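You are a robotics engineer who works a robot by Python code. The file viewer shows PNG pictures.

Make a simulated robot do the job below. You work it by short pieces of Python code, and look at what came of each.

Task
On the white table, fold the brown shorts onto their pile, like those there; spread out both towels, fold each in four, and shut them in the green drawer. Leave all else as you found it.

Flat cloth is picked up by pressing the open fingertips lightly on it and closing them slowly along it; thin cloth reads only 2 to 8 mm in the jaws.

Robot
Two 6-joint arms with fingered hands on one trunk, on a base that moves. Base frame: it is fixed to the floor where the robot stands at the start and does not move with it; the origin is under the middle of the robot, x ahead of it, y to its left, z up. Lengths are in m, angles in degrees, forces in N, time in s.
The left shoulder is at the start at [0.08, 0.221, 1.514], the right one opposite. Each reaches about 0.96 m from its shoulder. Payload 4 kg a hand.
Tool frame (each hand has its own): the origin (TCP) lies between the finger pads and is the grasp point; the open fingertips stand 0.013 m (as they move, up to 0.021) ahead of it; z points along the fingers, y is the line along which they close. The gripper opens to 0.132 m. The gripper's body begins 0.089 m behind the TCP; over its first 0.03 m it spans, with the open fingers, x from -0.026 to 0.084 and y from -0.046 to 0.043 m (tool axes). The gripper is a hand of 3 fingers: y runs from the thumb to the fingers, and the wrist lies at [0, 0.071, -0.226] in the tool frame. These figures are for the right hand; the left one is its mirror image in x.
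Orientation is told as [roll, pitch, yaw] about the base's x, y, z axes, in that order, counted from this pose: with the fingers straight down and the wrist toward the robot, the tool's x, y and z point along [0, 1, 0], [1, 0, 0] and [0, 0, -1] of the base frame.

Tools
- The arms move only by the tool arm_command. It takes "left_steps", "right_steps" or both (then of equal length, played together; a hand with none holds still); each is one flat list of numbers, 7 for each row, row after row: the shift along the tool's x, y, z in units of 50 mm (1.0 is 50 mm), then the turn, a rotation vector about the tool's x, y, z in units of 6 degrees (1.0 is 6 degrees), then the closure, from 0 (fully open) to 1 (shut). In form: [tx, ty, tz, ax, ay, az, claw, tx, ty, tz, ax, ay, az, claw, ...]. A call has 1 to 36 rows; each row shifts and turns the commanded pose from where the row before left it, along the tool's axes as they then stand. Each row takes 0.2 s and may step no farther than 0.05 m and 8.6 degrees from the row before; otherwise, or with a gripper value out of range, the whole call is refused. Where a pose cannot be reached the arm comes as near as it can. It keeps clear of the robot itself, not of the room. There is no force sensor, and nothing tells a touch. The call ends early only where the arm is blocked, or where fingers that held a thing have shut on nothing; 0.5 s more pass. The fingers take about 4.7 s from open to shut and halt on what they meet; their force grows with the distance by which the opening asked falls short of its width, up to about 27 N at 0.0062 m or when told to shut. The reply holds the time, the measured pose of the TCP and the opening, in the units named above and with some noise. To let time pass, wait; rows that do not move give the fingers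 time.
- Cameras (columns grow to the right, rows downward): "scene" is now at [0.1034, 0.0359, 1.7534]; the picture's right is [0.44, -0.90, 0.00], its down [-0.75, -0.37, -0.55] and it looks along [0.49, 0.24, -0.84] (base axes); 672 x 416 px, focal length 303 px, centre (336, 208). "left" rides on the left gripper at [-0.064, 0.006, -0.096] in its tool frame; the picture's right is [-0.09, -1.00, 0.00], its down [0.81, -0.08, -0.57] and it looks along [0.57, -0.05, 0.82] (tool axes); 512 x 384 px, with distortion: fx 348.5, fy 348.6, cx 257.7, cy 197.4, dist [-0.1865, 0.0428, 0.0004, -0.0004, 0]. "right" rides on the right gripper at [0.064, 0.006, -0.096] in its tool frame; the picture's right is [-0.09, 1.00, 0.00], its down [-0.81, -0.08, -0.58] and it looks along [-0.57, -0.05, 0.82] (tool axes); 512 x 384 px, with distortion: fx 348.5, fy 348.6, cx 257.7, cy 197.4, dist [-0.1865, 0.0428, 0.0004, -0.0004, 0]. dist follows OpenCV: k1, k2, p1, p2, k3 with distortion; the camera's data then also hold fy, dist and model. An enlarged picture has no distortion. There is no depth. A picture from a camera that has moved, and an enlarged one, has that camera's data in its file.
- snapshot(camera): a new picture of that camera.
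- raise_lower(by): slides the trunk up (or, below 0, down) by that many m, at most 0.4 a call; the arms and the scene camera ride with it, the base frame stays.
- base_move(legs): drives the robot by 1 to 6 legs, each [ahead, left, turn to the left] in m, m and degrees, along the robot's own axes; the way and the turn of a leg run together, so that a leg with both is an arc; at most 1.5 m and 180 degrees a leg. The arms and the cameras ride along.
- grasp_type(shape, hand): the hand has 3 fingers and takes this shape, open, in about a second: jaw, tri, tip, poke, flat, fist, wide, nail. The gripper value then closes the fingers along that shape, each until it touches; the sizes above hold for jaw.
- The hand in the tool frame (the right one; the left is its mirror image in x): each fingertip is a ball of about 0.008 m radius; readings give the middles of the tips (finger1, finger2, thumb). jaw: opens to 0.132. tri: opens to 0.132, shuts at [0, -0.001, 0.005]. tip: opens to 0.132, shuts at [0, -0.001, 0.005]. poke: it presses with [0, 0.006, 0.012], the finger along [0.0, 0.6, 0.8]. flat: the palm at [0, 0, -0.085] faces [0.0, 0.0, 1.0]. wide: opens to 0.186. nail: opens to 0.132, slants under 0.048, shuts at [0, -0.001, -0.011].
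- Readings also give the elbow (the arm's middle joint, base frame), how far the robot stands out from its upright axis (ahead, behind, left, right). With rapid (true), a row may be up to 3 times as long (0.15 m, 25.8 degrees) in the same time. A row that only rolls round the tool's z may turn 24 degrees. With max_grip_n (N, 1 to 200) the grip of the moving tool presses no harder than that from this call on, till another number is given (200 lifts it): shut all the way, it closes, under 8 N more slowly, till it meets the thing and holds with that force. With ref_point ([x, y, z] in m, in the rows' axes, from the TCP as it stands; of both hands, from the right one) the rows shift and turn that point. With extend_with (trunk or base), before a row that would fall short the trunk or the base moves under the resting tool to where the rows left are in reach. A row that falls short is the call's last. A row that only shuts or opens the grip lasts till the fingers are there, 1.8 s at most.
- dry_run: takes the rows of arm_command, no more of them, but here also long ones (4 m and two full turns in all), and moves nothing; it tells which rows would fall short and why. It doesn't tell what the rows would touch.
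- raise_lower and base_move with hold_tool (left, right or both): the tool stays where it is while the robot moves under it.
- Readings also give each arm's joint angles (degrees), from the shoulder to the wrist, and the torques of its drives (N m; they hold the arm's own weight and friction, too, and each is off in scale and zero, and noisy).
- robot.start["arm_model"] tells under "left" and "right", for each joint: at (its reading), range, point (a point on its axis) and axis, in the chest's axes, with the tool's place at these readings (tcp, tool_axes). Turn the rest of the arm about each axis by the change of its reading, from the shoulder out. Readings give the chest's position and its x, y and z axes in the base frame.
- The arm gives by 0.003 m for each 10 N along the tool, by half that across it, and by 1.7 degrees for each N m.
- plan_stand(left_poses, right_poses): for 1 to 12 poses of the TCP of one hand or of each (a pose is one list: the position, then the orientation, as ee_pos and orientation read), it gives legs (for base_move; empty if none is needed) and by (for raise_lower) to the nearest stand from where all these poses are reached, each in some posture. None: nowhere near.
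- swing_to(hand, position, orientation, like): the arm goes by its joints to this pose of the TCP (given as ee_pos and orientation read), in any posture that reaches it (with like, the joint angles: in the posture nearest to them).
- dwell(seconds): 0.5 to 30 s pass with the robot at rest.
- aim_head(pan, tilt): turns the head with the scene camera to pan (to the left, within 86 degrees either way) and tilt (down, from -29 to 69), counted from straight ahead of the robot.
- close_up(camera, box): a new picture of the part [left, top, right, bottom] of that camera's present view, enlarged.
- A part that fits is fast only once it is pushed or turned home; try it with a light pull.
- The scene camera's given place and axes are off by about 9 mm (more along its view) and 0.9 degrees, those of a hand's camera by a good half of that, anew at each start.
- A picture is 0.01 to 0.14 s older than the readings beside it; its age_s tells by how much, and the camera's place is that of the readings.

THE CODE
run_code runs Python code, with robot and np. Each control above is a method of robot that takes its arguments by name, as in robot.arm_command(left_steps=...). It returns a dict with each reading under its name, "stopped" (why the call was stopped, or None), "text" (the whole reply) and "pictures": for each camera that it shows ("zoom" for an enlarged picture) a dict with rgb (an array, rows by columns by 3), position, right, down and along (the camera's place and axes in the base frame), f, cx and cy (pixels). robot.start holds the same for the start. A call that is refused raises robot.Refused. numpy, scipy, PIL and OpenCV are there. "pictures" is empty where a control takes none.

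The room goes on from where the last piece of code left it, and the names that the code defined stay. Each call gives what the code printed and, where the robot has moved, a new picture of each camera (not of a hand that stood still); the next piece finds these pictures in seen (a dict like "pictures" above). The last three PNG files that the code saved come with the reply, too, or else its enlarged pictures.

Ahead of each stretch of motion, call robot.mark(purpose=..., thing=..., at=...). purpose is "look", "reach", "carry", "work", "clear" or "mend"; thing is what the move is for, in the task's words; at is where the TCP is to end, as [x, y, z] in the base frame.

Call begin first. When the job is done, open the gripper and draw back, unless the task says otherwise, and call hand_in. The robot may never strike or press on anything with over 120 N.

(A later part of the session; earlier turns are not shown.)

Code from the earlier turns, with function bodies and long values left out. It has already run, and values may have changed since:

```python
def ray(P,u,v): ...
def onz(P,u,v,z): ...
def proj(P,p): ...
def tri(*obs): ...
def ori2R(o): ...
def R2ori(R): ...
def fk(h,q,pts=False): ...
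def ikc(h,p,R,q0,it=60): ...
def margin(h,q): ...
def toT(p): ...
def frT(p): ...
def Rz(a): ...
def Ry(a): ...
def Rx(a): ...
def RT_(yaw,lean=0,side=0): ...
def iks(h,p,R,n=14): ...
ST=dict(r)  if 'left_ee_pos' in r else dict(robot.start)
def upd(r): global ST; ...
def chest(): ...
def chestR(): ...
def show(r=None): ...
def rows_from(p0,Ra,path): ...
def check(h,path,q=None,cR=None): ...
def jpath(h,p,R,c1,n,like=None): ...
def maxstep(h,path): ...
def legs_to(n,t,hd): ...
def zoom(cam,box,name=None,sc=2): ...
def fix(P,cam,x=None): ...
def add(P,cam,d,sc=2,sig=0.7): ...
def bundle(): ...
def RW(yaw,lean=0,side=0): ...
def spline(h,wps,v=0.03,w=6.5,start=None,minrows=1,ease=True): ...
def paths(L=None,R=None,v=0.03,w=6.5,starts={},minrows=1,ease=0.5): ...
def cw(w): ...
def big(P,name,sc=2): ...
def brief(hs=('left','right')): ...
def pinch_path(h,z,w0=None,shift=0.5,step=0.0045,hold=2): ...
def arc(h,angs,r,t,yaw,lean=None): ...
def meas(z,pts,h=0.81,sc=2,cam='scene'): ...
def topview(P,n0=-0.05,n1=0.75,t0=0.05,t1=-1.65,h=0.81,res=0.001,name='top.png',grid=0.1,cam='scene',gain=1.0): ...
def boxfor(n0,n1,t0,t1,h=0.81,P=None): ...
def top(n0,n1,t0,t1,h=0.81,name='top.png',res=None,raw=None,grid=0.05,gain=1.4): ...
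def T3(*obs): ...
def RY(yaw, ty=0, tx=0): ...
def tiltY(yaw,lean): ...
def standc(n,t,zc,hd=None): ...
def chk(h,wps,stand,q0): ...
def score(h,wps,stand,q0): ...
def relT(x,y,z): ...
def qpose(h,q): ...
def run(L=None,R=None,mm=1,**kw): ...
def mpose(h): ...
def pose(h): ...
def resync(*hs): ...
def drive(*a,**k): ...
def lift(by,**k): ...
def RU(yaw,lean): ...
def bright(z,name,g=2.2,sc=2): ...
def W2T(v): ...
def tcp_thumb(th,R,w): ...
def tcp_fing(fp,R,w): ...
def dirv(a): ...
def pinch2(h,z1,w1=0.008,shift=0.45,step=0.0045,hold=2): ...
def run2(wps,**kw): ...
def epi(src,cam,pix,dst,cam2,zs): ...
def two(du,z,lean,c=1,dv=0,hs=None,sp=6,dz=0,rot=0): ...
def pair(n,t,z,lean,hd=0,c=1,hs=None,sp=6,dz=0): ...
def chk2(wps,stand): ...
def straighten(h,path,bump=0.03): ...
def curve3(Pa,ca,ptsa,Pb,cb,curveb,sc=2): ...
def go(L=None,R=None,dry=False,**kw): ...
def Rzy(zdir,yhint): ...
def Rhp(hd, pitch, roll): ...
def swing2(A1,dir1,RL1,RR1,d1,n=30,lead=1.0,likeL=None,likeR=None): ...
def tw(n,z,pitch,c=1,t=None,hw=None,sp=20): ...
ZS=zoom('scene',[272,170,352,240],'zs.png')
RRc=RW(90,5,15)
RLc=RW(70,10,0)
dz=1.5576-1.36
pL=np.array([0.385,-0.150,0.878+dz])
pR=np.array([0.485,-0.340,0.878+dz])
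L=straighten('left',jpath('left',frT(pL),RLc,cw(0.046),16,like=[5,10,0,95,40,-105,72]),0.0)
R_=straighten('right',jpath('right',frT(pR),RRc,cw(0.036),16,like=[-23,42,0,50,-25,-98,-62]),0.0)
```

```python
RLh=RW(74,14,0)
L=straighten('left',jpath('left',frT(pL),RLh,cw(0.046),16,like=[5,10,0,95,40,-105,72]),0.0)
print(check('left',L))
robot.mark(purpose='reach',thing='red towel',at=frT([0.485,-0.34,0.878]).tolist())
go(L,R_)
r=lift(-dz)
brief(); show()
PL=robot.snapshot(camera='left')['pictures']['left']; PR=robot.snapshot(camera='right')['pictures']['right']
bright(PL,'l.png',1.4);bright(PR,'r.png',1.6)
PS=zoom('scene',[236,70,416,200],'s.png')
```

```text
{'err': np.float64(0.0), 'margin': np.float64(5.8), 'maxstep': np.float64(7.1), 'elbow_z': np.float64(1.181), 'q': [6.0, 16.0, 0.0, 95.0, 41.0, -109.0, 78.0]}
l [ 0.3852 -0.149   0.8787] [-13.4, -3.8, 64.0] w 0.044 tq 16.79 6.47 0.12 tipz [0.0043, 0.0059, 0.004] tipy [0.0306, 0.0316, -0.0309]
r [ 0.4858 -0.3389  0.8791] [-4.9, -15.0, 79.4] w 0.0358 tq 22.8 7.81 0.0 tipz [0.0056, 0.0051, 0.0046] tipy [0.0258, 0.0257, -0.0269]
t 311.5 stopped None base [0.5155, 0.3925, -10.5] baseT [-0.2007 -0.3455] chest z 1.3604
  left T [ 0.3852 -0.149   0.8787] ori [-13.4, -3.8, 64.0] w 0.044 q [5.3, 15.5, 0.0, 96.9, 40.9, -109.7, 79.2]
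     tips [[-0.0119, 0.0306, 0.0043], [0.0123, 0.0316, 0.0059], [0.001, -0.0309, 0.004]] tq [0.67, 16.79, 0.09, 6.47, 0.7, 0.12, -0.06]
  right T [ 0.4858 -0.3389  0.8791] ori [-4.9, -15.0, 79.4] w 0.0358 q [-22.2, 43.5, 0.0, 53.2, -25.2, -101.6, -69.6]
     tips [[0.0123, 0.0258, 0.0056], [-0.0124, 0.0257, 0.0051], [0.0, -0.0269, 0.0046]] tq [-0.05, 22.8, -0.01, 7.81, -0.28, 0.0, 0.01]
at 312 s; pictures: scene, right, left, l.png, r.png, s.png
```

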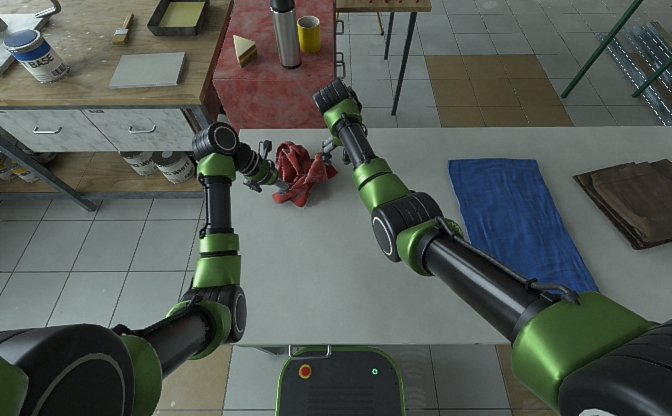

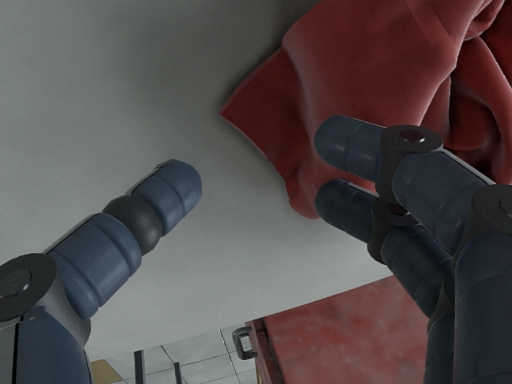

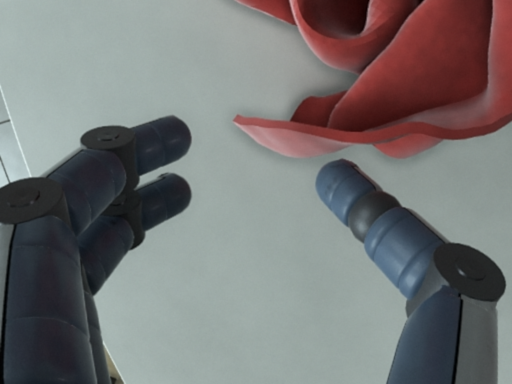

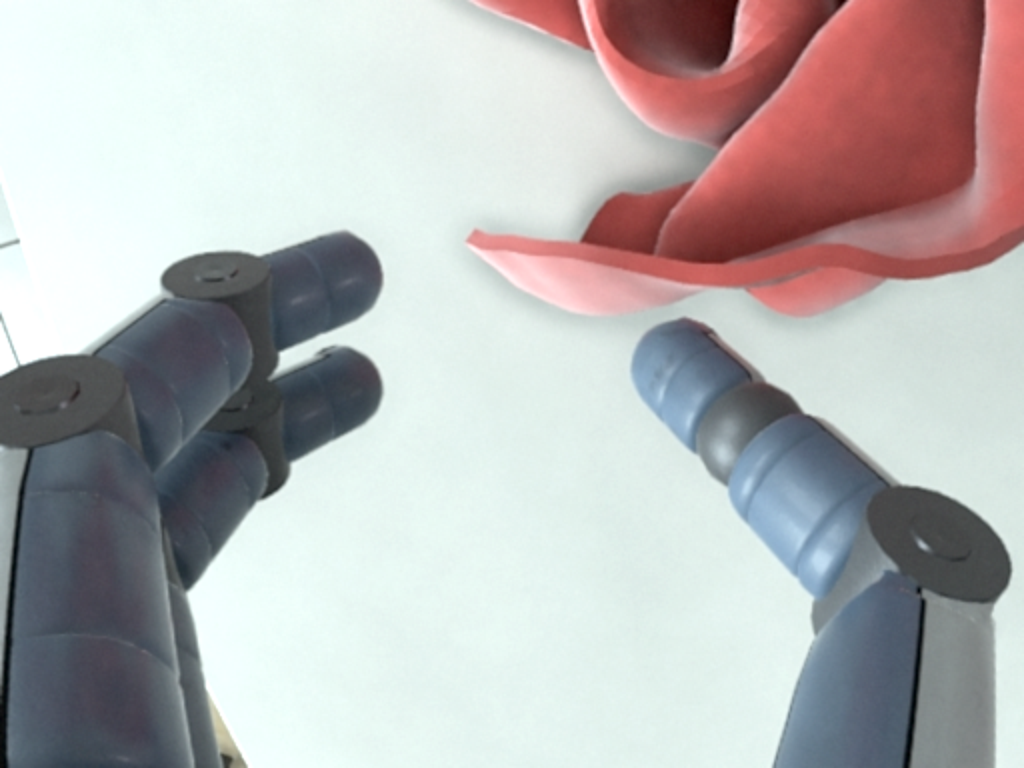

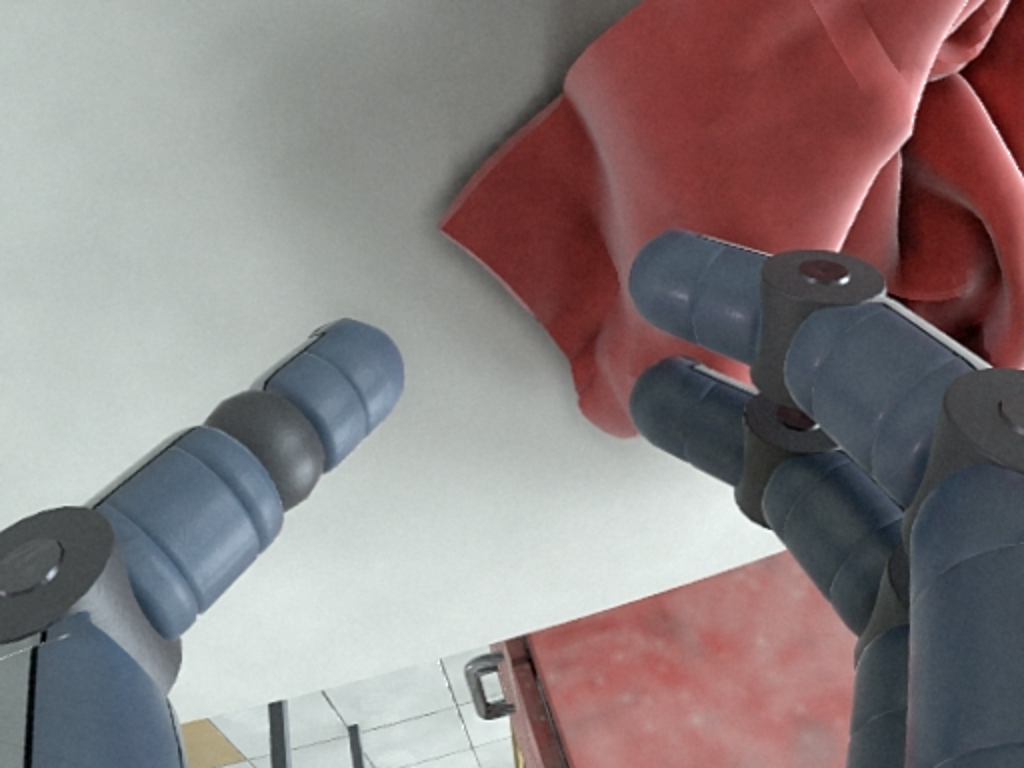

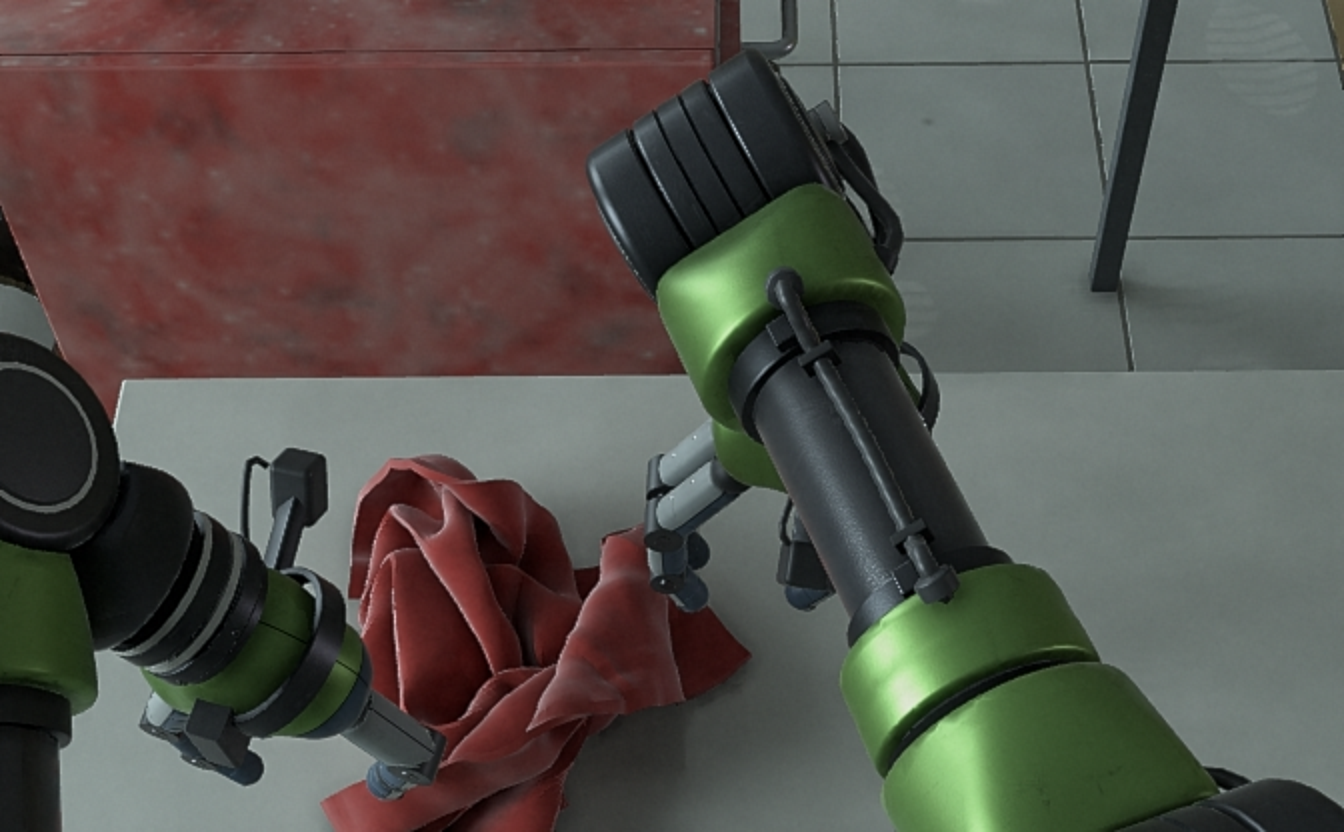

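```python
c1=T3((PL,'left',468,238),(ZS,'scene',310,655),(PS,'scene',322,803))
c2=T3((PR,'right',443,228),(ZS,'scene',980,405),(PS,'scene',750,655))
print('top edge'); curve3(ZS,'scene',[(340,637),(370,627),(405,620),(440,617),(500,605),(545,595),(590,597)],PL,'left',[(475,235),(560,250),(650,265),(720,272),(820,255),(900,268),(1000,245)])
print('long edge C1'); curve3(ZS,'scene',[(325,685),(345,715),(365,735),(400,738)],PL,'left',[(470,243),(520,285),(560,307),(600,315),(650,308),(700,290)])
print('C2 short'); curve3(ZS,'scene',[(950,432),(915,457),(882,476)],PR,'right',[(443,228),(480,170),(520,130),(562,95)])
print('C2 long'); curve3(ZS,'scene',[(950,375),(920,335),(888,280)],PR,'right',[(443,228),(490,270),(540,320),(572,365)])
print('arch'); T3((PR,'right',566,82),(ZS,'scene',875,485))
```

```text
[ 0.3989 -0.138   0.8235] [0.0003 0.0003 0.0004]
[ 0.4878 -0.3393  0.8199] [0.0003 0.0006 0.0007]
top edge
(340, 637) [510. 241.] [ 0.3981 -0.1493  0.8357] 0.0001
(370, 627) [560. 250.] [ 0.3961 -0.16    0.8461] 0.0001
(405, 620) [620. 260.] [ 0.3938 -0.1717  0.8549] 0.0001
(440, 617) [680. 268.] [ 0.3917 -0.1827  0.8607] 0.0001
(500, 605) [786. 261.] [ 0.3918 -0.2011  0.868 ] 0.0
(545, 595) [874. 264.] [ 0.391  -0.2149  0.8756] 0.0001
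(590, 597) [941. 259.] [ 0.3903 -0.2279  0.8755] 0.0001
long edge C1
(325, 685) [492. 262.] [ 0.3911 -0.1425  0.8179] 0.0
(345, 715) [523. 287.] [ 0.3827 -0.1488  0.8145] 0.0001
(365, 735) [548. 301.] [ 0.3773 -0.1548  0.8119] 0.0001
(400, 738) [596. 314.] [ 0.3733 -0.1666  0.8181] 0.0
C2 short
(950, 432) [448. 221.] [ 0.5188 -0.3298  0.7507] 0.0
(915, 457) [522. 128.] [ 0.4668 -0.3198  0.8237] 0.0
(882, 476) [559.  97.] [ 0.4632 -0.3094  0.8181] 0.0
C2 long
(950, 375) [484. 264.] [ 0.5018 -0.3304  0.8151] 0.0
(920, 335) [526. 306.] [ 0.5168 -0.3208  0.815 ] 0.0001
(888, 280) [569. 361.] [ 0.537  -0.3104  0.8162] 0.0
arch
[ 0.4604 -0.3073  0.8172] [0.0003 0.0003]
at 312 s; pictures: none, as the robot has not moved
```

```python
st=standc(-0.2007,-0.3455,1.3604)
for yaw in (-15,0,15,30):
    for lean in (10,18,26):
        s=''
        for side in (0,-20,-35,-45):
            R=RW(yaw,lean,side)
            s+=' | %d: '%side+chk('left',[((0.385,-0.14,0.86),R),((0.387,-0.165,0.83),R)],st,[5,15,0,90,30,-105,30])[:9]
        print(yaw,lean,s)
R=RW(0,18,-35);print(W2T(R[:,0]),W2T(R[:,1]),W2T(R[:,2]))
```

```text
-15 10  | 0: XX0 XX0 [ | -20: XX0 XX0 [ | -35: XX0 XX0 [ | -45: XX0 XX0 [
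-15 18  | 0: XX0 XX0 [ | -20: XX0 XX0 [ | -35: XX0 XX0 [ | -45: XX0 XX0 [
-15 26  | 0: XX0 XX0 [ | -20: XX0 XX0 [ | -35: XX0 XX0 [ | -45: XX0 XX0 [
0 10  | 0: XX0 XX0 [ | -20: XX0 XX0 [ | -35: XX0 XX0 [ | -45: XX0 XX0 [
0 18  | 0: XX0 XX0 [ | -20: XX0 XX0 [ | -35: XX0 XX0 [ | -45: XX0 XX0 [
0 26  | 0: XX0 XX0 [ | -20: XX0 XX0 [ | -35: XX0 XX0 [ | -45: XX0 XX0 [
15 10  | 0: XX0 XX0 [ | -20: XX0 XX0 [ | -35: XX0 XX0 [ | -45: XX0 XX0 [
15 18  | 0: XX0 XX0 [ | -20: XX0 XX0 [ | -35: XX0 XX0 [ | -45: XX0 XX0 [
15 26  | 0: XX0 XX0 [ | -20: XX0 XX0 [ | -35: XX0 XX0 [ | -45: XX0 XX0 [
30 10  | 0: XX0 XX0 [ | -20: XX0 XX0 [ | -35: XX0 XX0 [ | -45: XX0 XX0 [
30 18  | 0: XX0 XX0 [ | -20: XX0 XX0 [ | -35: XX0 XX0 [ | -45: XX0 XX0 [
30 26  | 0: XX0 ok1 [ | -20: XX0 ok1 [ | -35: XX0 ok1 [ | -45: XX0 ok0 [
[ 0.      0.8192 -0.5736] [0.9511 0.1772 0.2531] [ 0.309  -0.5455 -0.7791]
at 312 s; pictures: none, as the robot has not moved
```

```python
meas(PR,[(575,120),(600,200),(612,290)],h=0.815,cam='right')
RRg=RW(88,7,11); w=0.035
tR=tcp_thumb([0.488,-0.356,0.8105],RRg,w); print(tR, tR+W2T(RRg@np.array([0.012,w/2+0.008,0.005])), tR+W2T(RRg@np.array([-0.012,w/2+0.008,0.005])))
robot.mark(purpose='reach',thing='red towel',at=frT(tR).tolist())
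run(R=[(tR+[-0.001,-0.013,0.018],RRg,cw(w)),(tR,RRg,cw(w))],v=0.012)
PR=robot.snapshot(camera='right')['pictures']['right'];bright(PR,'r.png',1.8)
```

```text
(575, 120) [ 0.4699 -0.3052  0.815 ]
(600, 200) [ 0.4909 -0.2998  0.815 ]
(612, 290) [ 0.5176 -0.297   0.815 ]
[ 0.4884 -0.3313  0.8195] [ 0.478  -0.3046  0.8182] [ 0.5018 -0.306   0.8209]
right 7 {'err': 0.0, 'margin': 14.9, 'maxstep': 4.0, 'elbow_z': 1.117, 'q': [-24.0, 49.0, 0.0, 33.0, -28.0, -90.0, -59.0]}
r [ 0.4885 -0.3327  0.8203] [-6.6, -10.8, 77.7] w 0.036 tq 21.46 5.59 0.12 tipz [0.0056, 0.0051, 0.0046] tipy [0.0258, 0.0257, -0.0269]
at 314 s; pictures: scene, right, r.png
```

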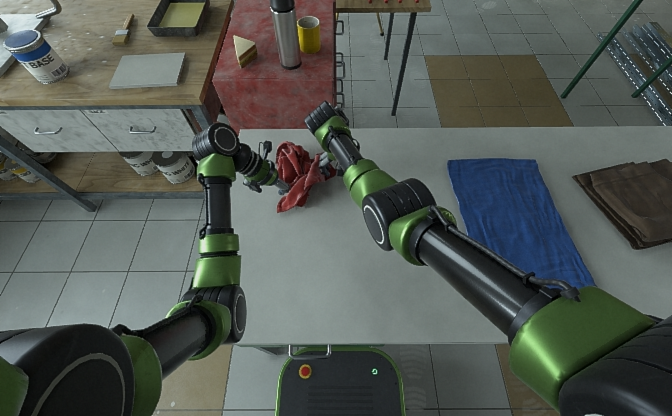

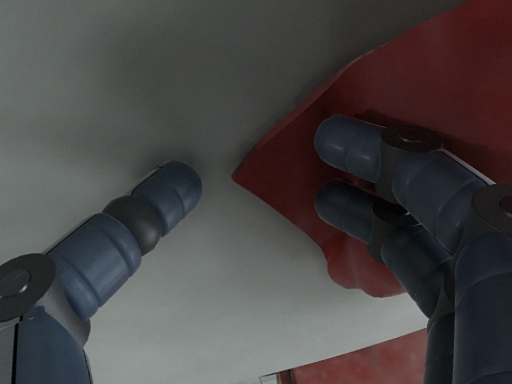

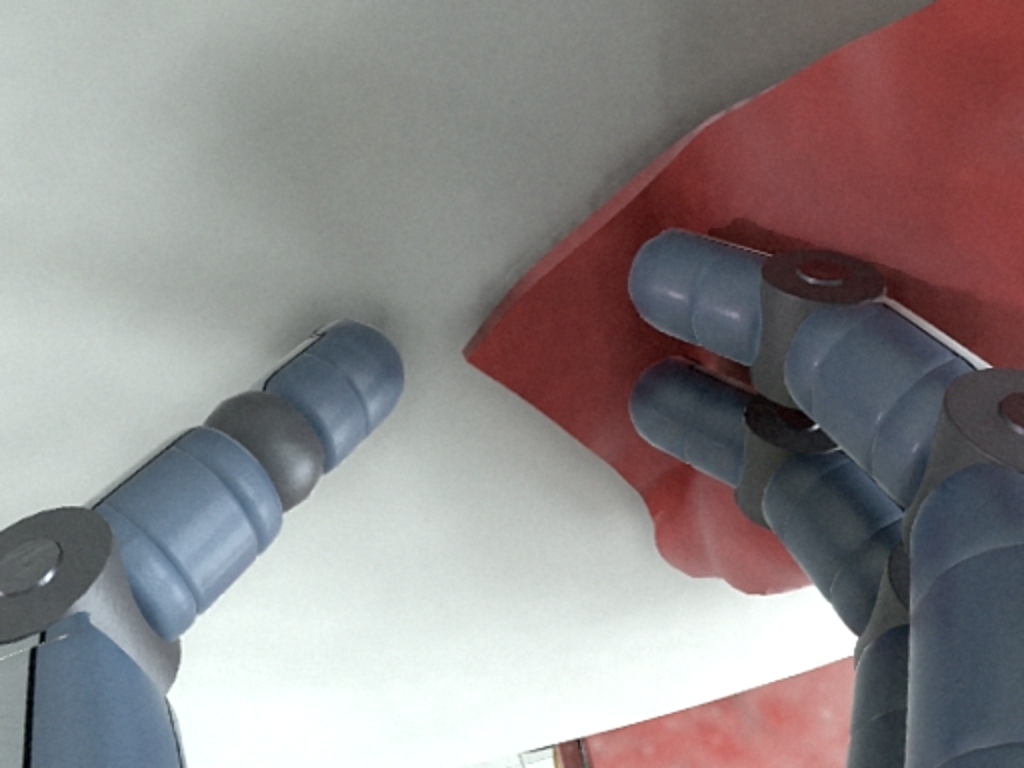

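```python
robot.mark(purpose='reach',thing='red towel',at=frT([0.489,-0.318,0.8145]).tolist())
p,R=pose('right')
pp=pinch2('right',0.8145,shift=0.5)
# press the fingers down a little during the first rows
for k in range(len(pp)):
    q,Rq,c=pp[k]; q=q.copy(); q[2]=min(q[2],0.817); pp[k]=(q,Rq,c)
print(check('right',pp))
go(R=pp); brief()
PR=robot.snapshot(camera='right')['pictures']['right'];bright(PR,'r.png',1.8)
PL=robot.snapshot(camera='left')['pictures']['left'];bright(PL,'l.png',1.2)
PS=zoom('scene',[256,130,366,220],'s.png')
```

```text
{'err': np.float64(0.0002), 'margin': np.float64(20.9), 'maxstep': np.float64(4.6), 'elbow_z': np.float64(1.148), 'q': [-25.0, 53.0, 0.0, 23.0, -28.0, -86.0, -55.0]}
l [ 0.3852 -0.1484  0.8773] [-13.4, -3.8, 64.0] w 0.044 tq 16.12 6.63 0.05 tipz [0.0043, 0.0059, 0.004] tipy [0.0306, 0.0316, -0.0309]
r [ 0.4899 -0.3171  0.8144] [-6.4, -11.1, 77.7] w 0.0024 tq 22.19 5.88 -0.18 tipz [0.0018, 0.0015, -0.0024] tipy [0.0031, 0.0019, 0.0003]
at 316 s; pictures: scene, right, r.png, l.png, s.png
```

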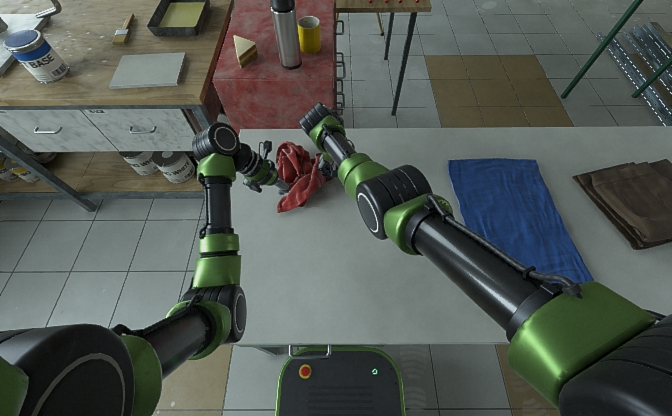

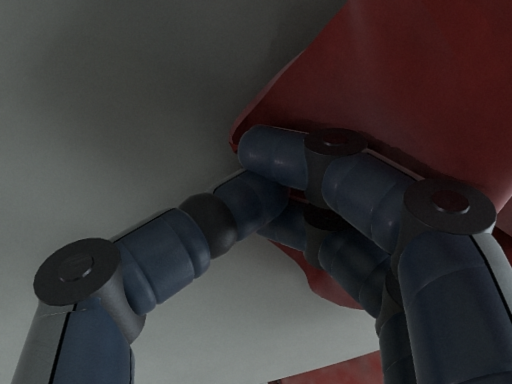

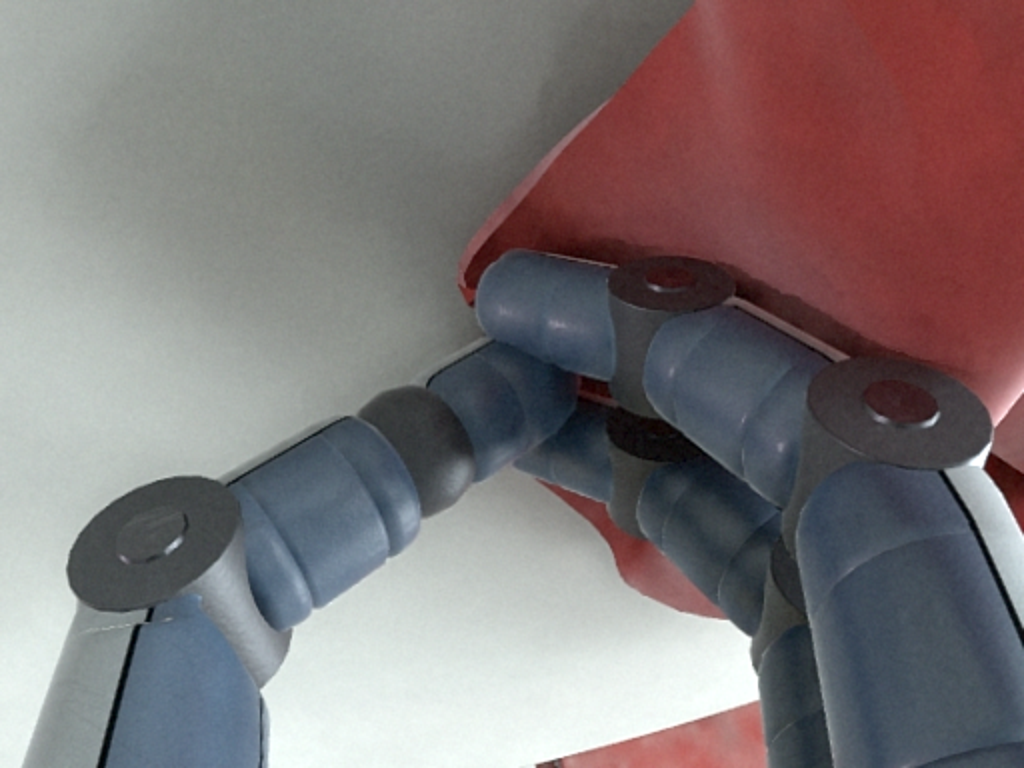

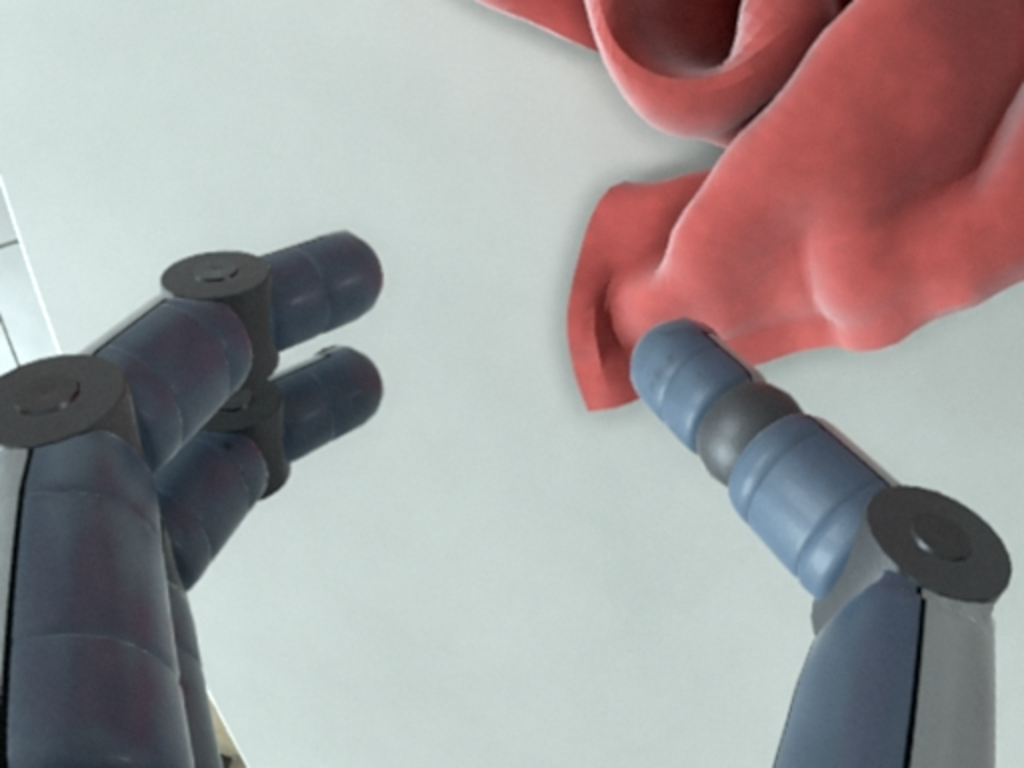

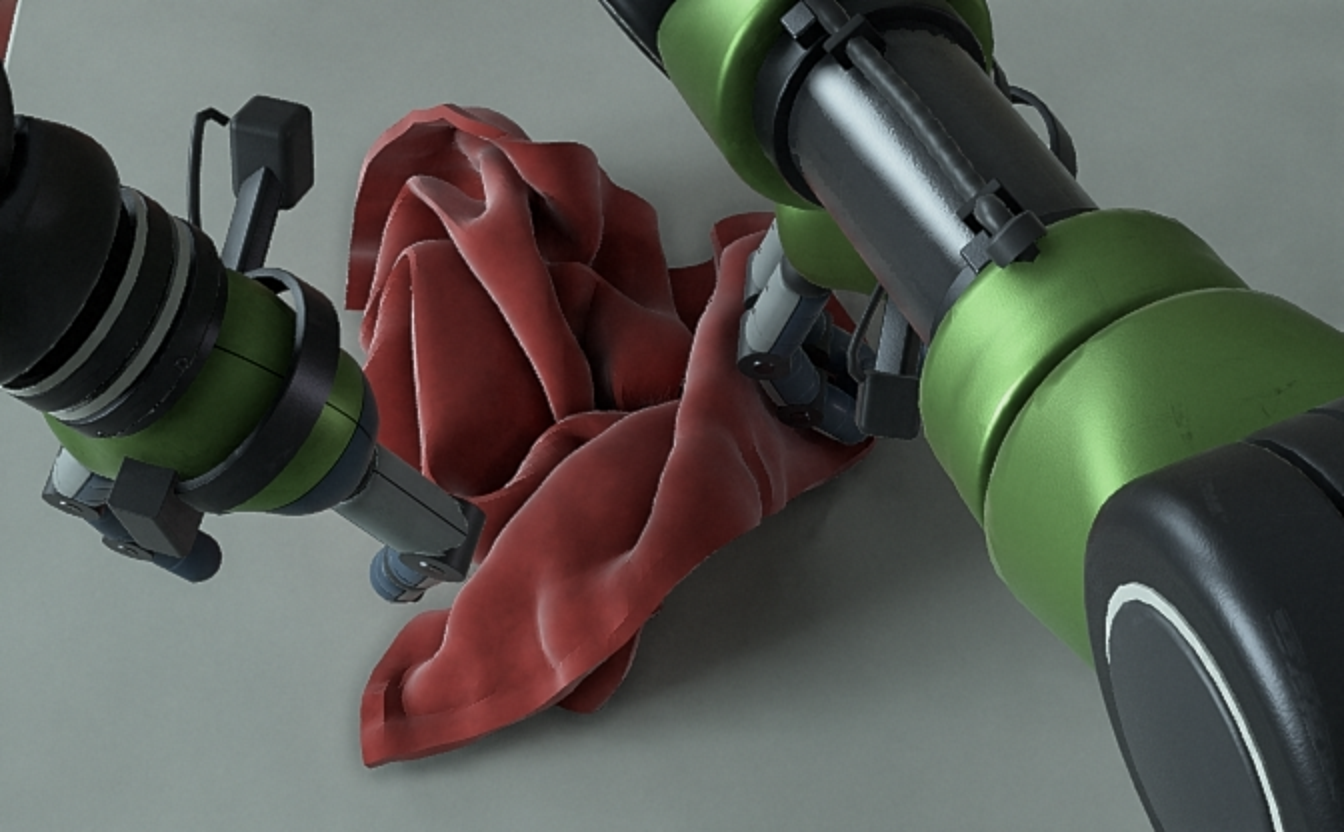

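```python
Z=zoom('right',[200,100,360,270]);bright(Z,'r.png',2.6)
Z2=zoom('scene',[310,155,345,185]);bright(Z2,'s.png',2.0)
show()
```

```text
t 316.0 stopped None base [0.5155, 0.3925, -10.5] baseT [-0.2007 -0.3455] chest z 1.3606
  left T [ 0.3852 -0.1484  0.8773] ori [-13.4, -3.8, 64.0] w 0.044 q [5.4, 15.6, 0.0, 96.5, 40.8, -109.4, 78.9]
     tips [[-0.0119, 0.0306, 0.0043], [0.0123, 0.0316, 0.0059], [0.001, -0.0309, 0.004]] tq [0.68, 16.12, 0.11, 6.63, 0.71, 0.05, -0.01]
  right T [ 0.4899 -0.3171  0.8144] ori [-6.4, -11.1, 77.7] w 0.0024 q [-25.3, 51.9, 0.0, 25.9, -28.1, -87.4, -56.4]
     tips [[0.0124, 0.0031, 0.0018], [-0.0119, 0.0019, 0.0015], [-0.0002, 0.0003, -0.0024]] tq [0.46, 22.19, -0.27, 5.88, -0.38, -0.18, 0.06]
at 316 s; pictures: r.png, s.png
```

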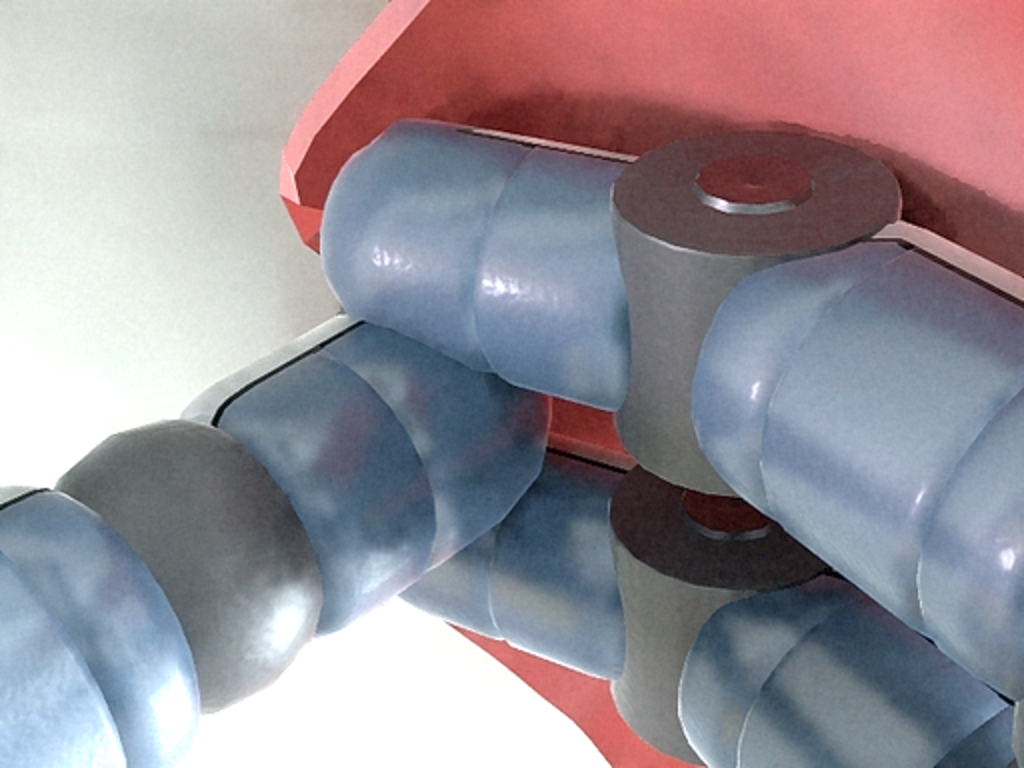

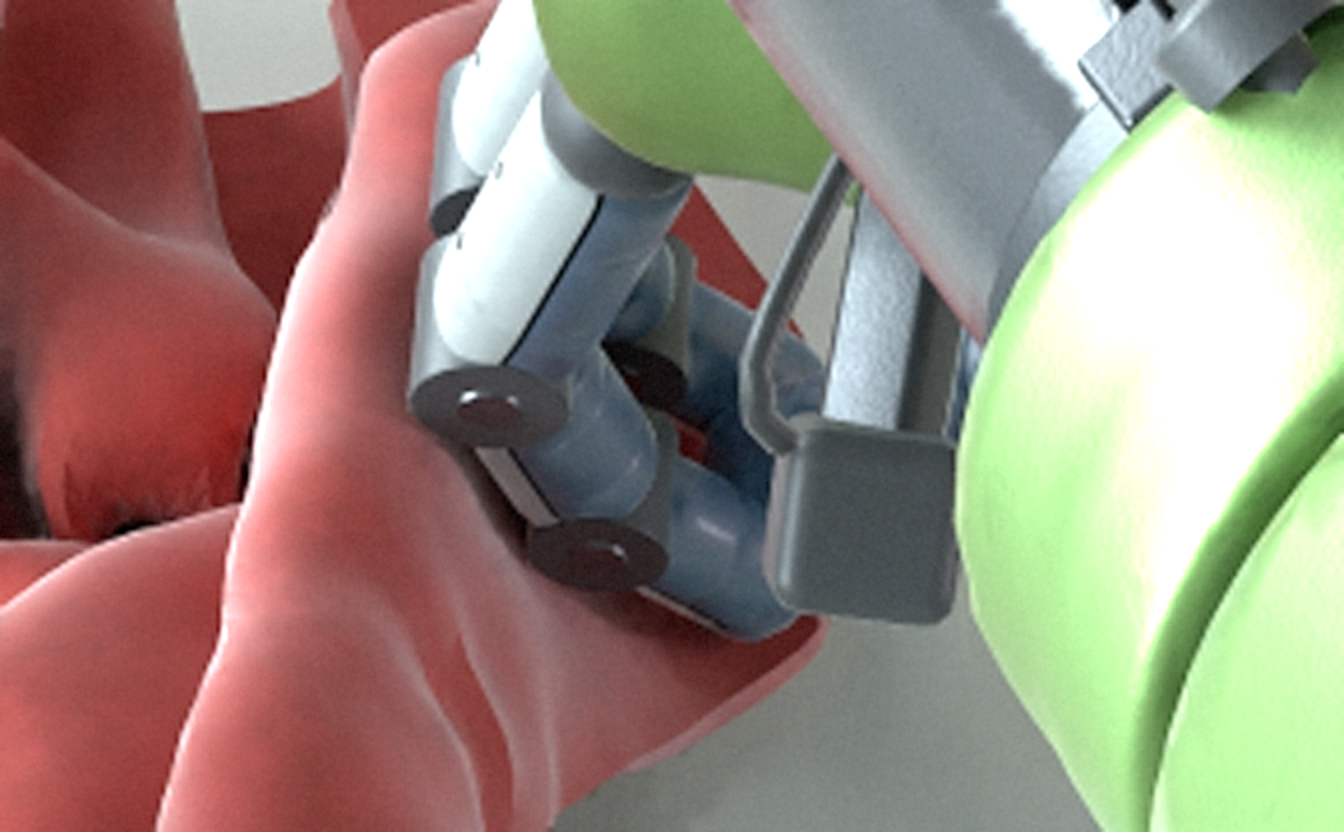

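```python
p,R=pose('right');pT=toT(p)
tgt=pT+[-0.004,-0.016,0.036]
robot.mark(purpose='mend',thing='red towel',at=frT(tgt).tolist())
run(R=[(pT+[0,-0.004,0.012],RRg,cw(0.012)),(pT+[-0.002,-0.012,0.028],RRg,cw(0.032)),(tgt,RRg,cw(0.048))],v=0.008,minrows=9)
PR=robot.snapshot(camera='right')['pictures']['right'];bright(PR,'r.png',1.8)
PL=robot.snapshot(camera='left')['pictures']['left'];bright(PL,'l.png',1.2)
PS=zoom('scene',[256,130,366,220],'s.png')
```

```text
right 11 {'err': 0.0001, 'margin': 17.7, 'maxstep': 2.6, 'elbow_z': 1.124, 'q': [-24.0, 45.0, 0.0, 44.0, -28.0, -97.0, -63.0]}
r [ 0.4849 -0.3345  0.8491] [-6.4, -11.0, 77.7] w 0.0476 tq 23.04 7.44 -0.16 tipz [0.0046, 0.0053, 0.0043] tipy [0.0321, 0.0319, -0.0323]
at 319 s; pictures: scene, right, r.png, l.png, s.png
```

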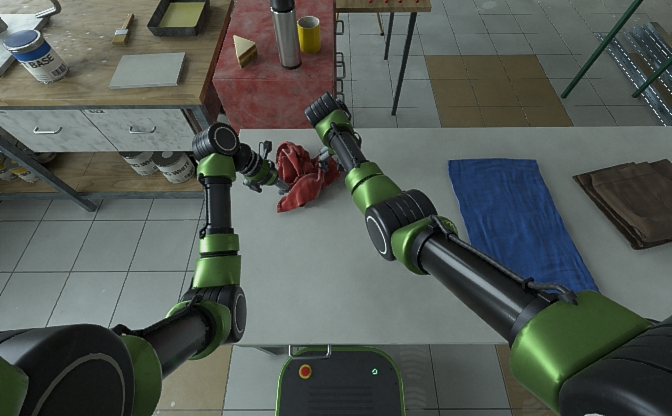

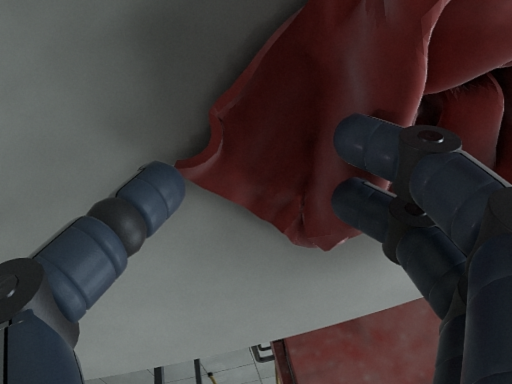

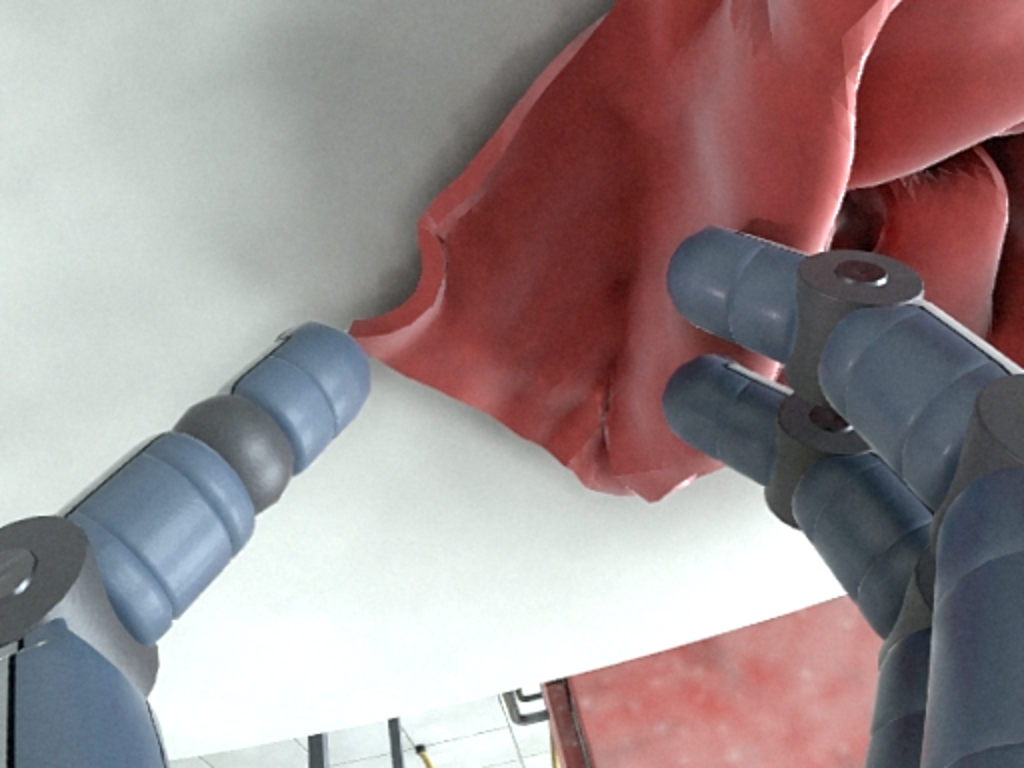

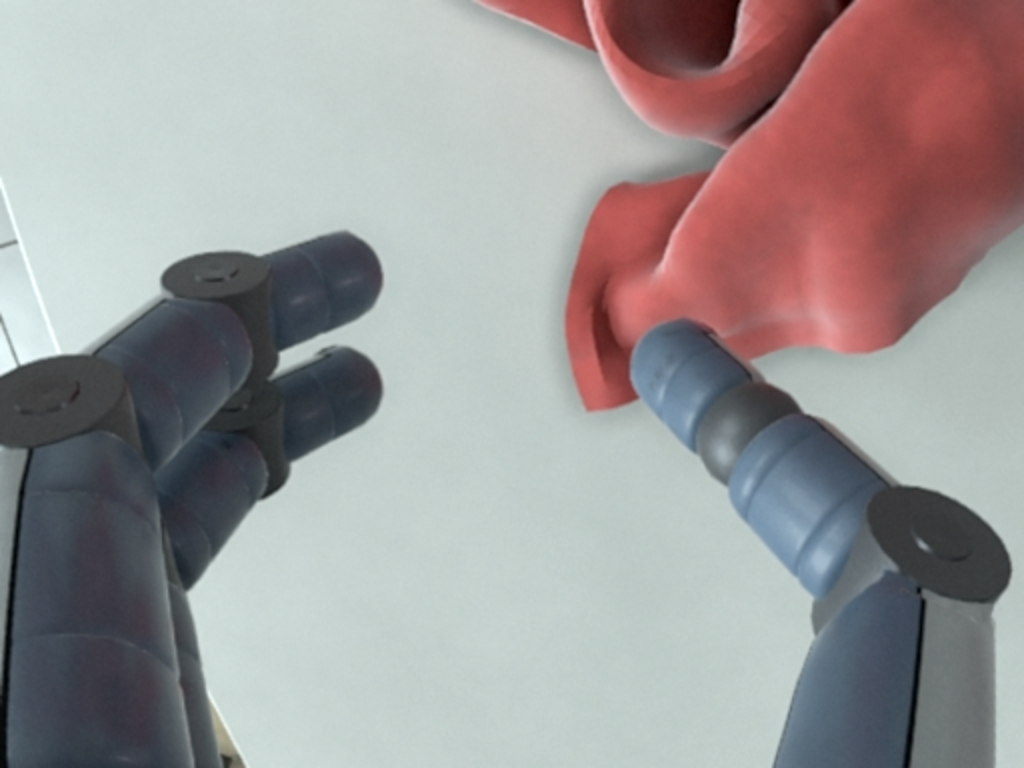

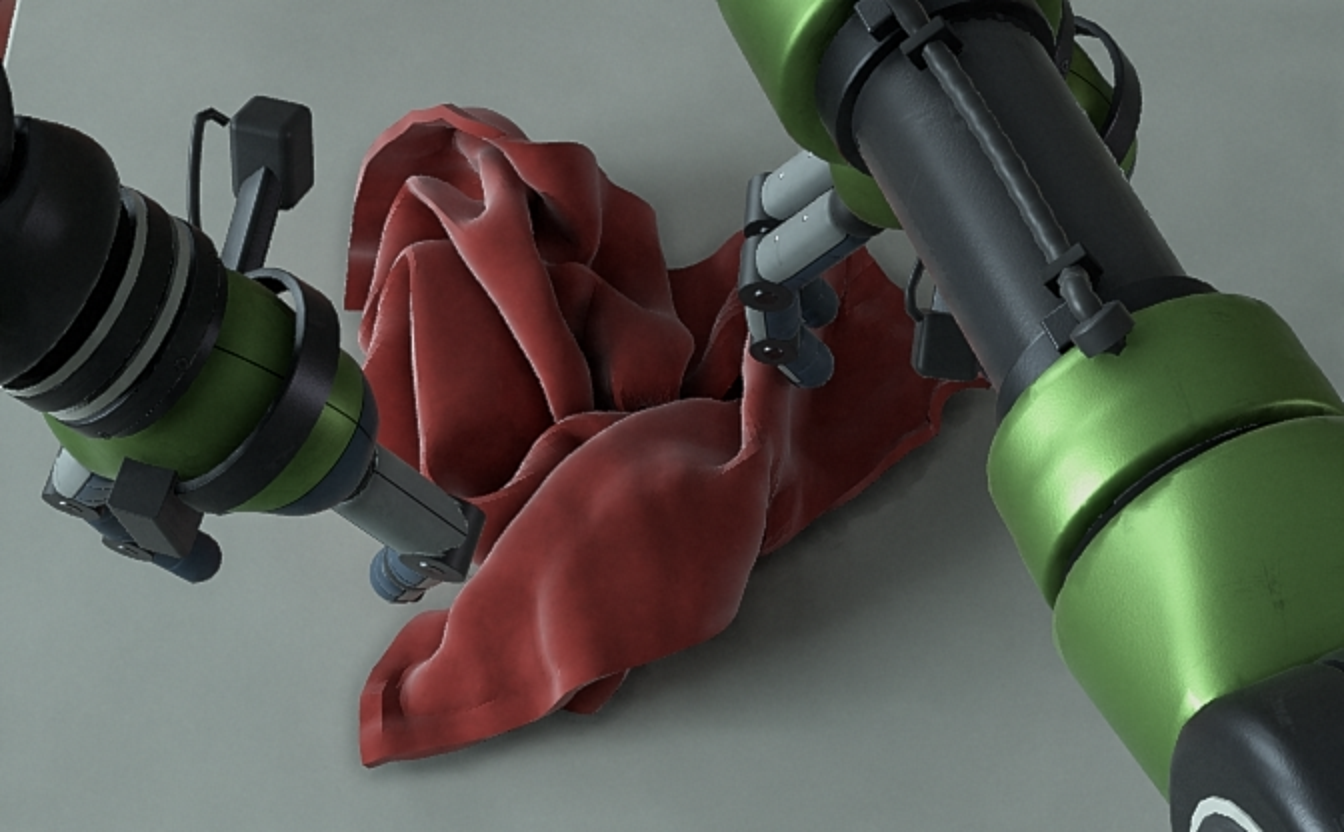

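```python
Z=zoom('right',[130,80,290,240]);bright(Z,'r.png',2.2)
Z2=zoom('scene',[318,152,350,182]);bright(Z2,'s.png',2.0)
T3((PR,'right',352,324),(PS,'scene',987,387))
T3((PR,'right',423,220),(PS,'scene',936,428))
T3((PR,'right',568,465),(PS,'scene',862,245))
print('C1');T3((PL,'left',590,410),(PS,'scene',367,765))
T3((PL,'left',612,186),(PS,'scene',415,615))
curve3(PS,'scene',[(362,720),(364,688),(385,650)],PL,'left',[(588,408),(572,360),(567,310),(577,260),(595,215),(612,186)])
curve3(PS,'scene',[(420,757),(470,740),(530,716),(570,690)],PL,'left',[(590,410),(640,400),(760,365),(830,350),(880,350)])
p,R=mpose('right');print('thumb',toT(p+R@np.array([0,-0.0323,0.0043])))
```

```text
[ 0.4848 -0.36    0.826 ] [0.0003 0.0003]
[ 0.4656 -0.3429  0.8293] [0.0001 0.0001]
[ 0.5792 -0.3161  0.7871] [0.0001 0.0001]
C1
[ 0.3458 -0.1611  0.8129] [0.0001 0.0001]
[ 0.4041 -0.173   0.8113] [0.0022 0.0022]
(362, 720) [572. 359.] [ 0.3616 -0.1583  0.8139] 0.0
(364, 688) [569. 329.] [ 0.3711 -0.1588  0.818 ] 0.0
(385, 650) [577. 261.] [ 0.3876 -0.1634  0.8144] 0.0001
(420, 757) [652. 396.] [ 0.3476 -0.1784  0.8146] 0.0001
(470, 740) [712. 379.] [ 0.3516 -0.1945  0.8183] 0.0
(530, 716) [791. 358.] [ 0.3567 -0.2141  0.8249] 0.0001
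(570, 690) [856. 350.] [ 0.3603 -0.2275  0.8348] 0.0
thumb [ 0.4844 -0.3654  0.8387]
at 319 s; pictures: r.png, s.png
```

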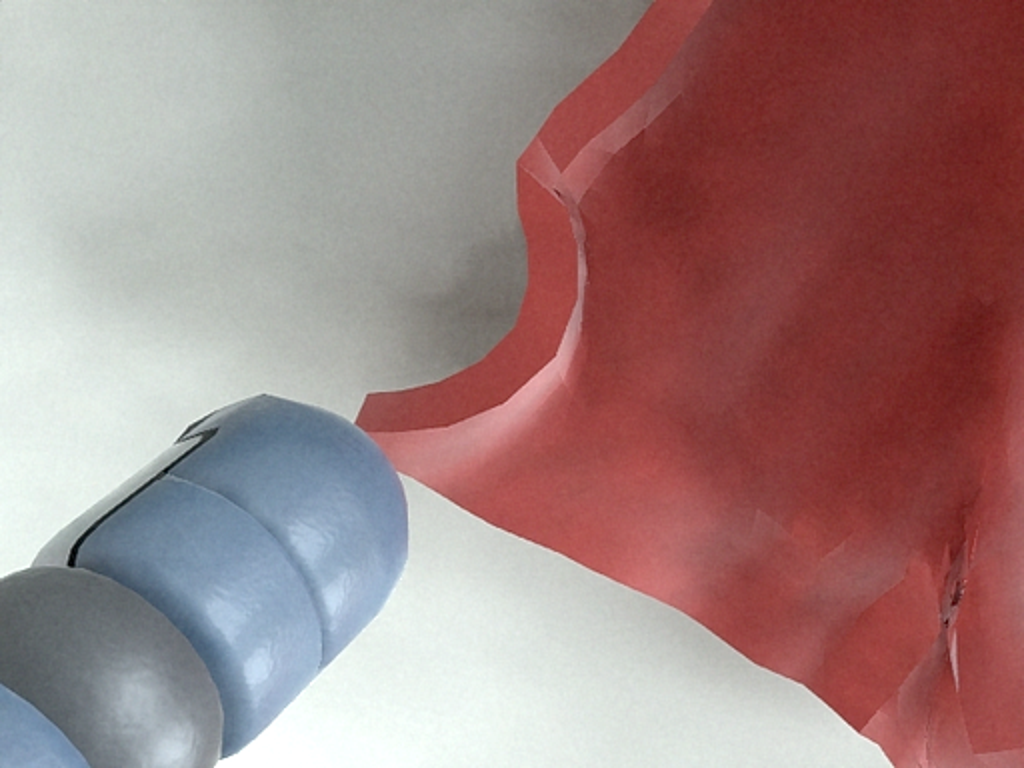

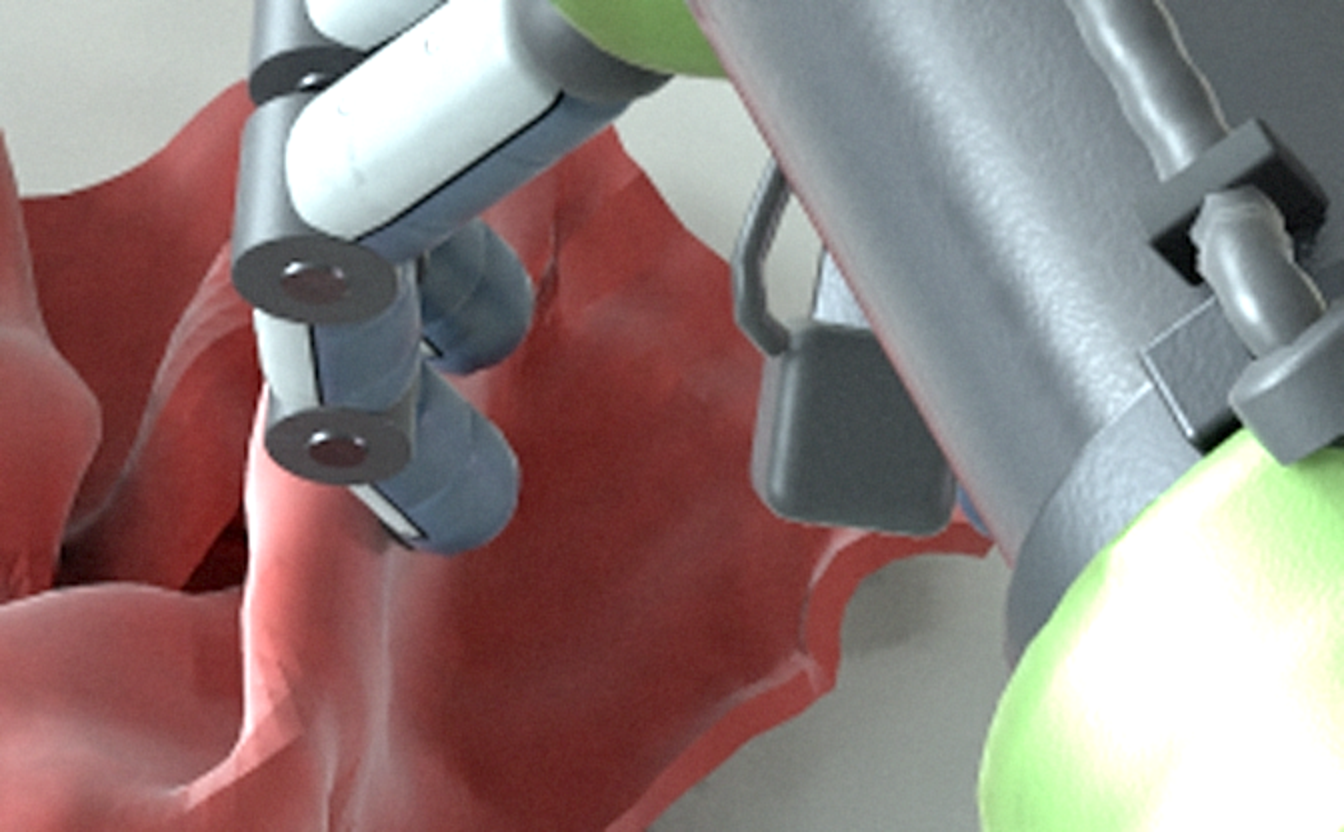

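```python
RRg=RW(88,6,5.5); w=0.047
tR=tcp_thumb([0.486,-0.382,0.8092],RRg,w); print(tR, tR+W2T(RRg@np.array([0.012,w/2+0.008,0.005])), tR+W2T(RRg@np.array([-0.012,w/2+0.008,0.005])))
robot.mark(purpose='mend',thing='red towel',at=frT(tR).tolist())
run(R=[(tR+[0,-0.002,0.026],RW(88,6.5,8),cw(w)),(tR,RRg,cw(w))],v=0.012)
PR=robot.snapshot(camera='right')['pictures']['right'];bright(PR,'r.png',1.8)
```

```text
[ 0.4867 -0.3506  0.8163] [ 0.4764 -0.3182  0.8133] [ 0.5002 -0.3193  0.8157]
right 5 {'err': 0.0001, 'margin': 17.6, 'maxstep': 6.1, 'elbow_z': 1.123, 'q': [-24.0, 51.0, 0.0, 27.0, -33.0, -90.0, -58.0]}
r [ 0.4874 -0.3508  0.818 ] [-5.9, -5.4, 77.6] w 0.0482 tq 20.9 5.46 0.39 tipz [0.0046, 0.0053, 0.0043] tipy [0.0321, 0.0319, -0.0323]
at 320 s; pictures: scene, right, r.png
```

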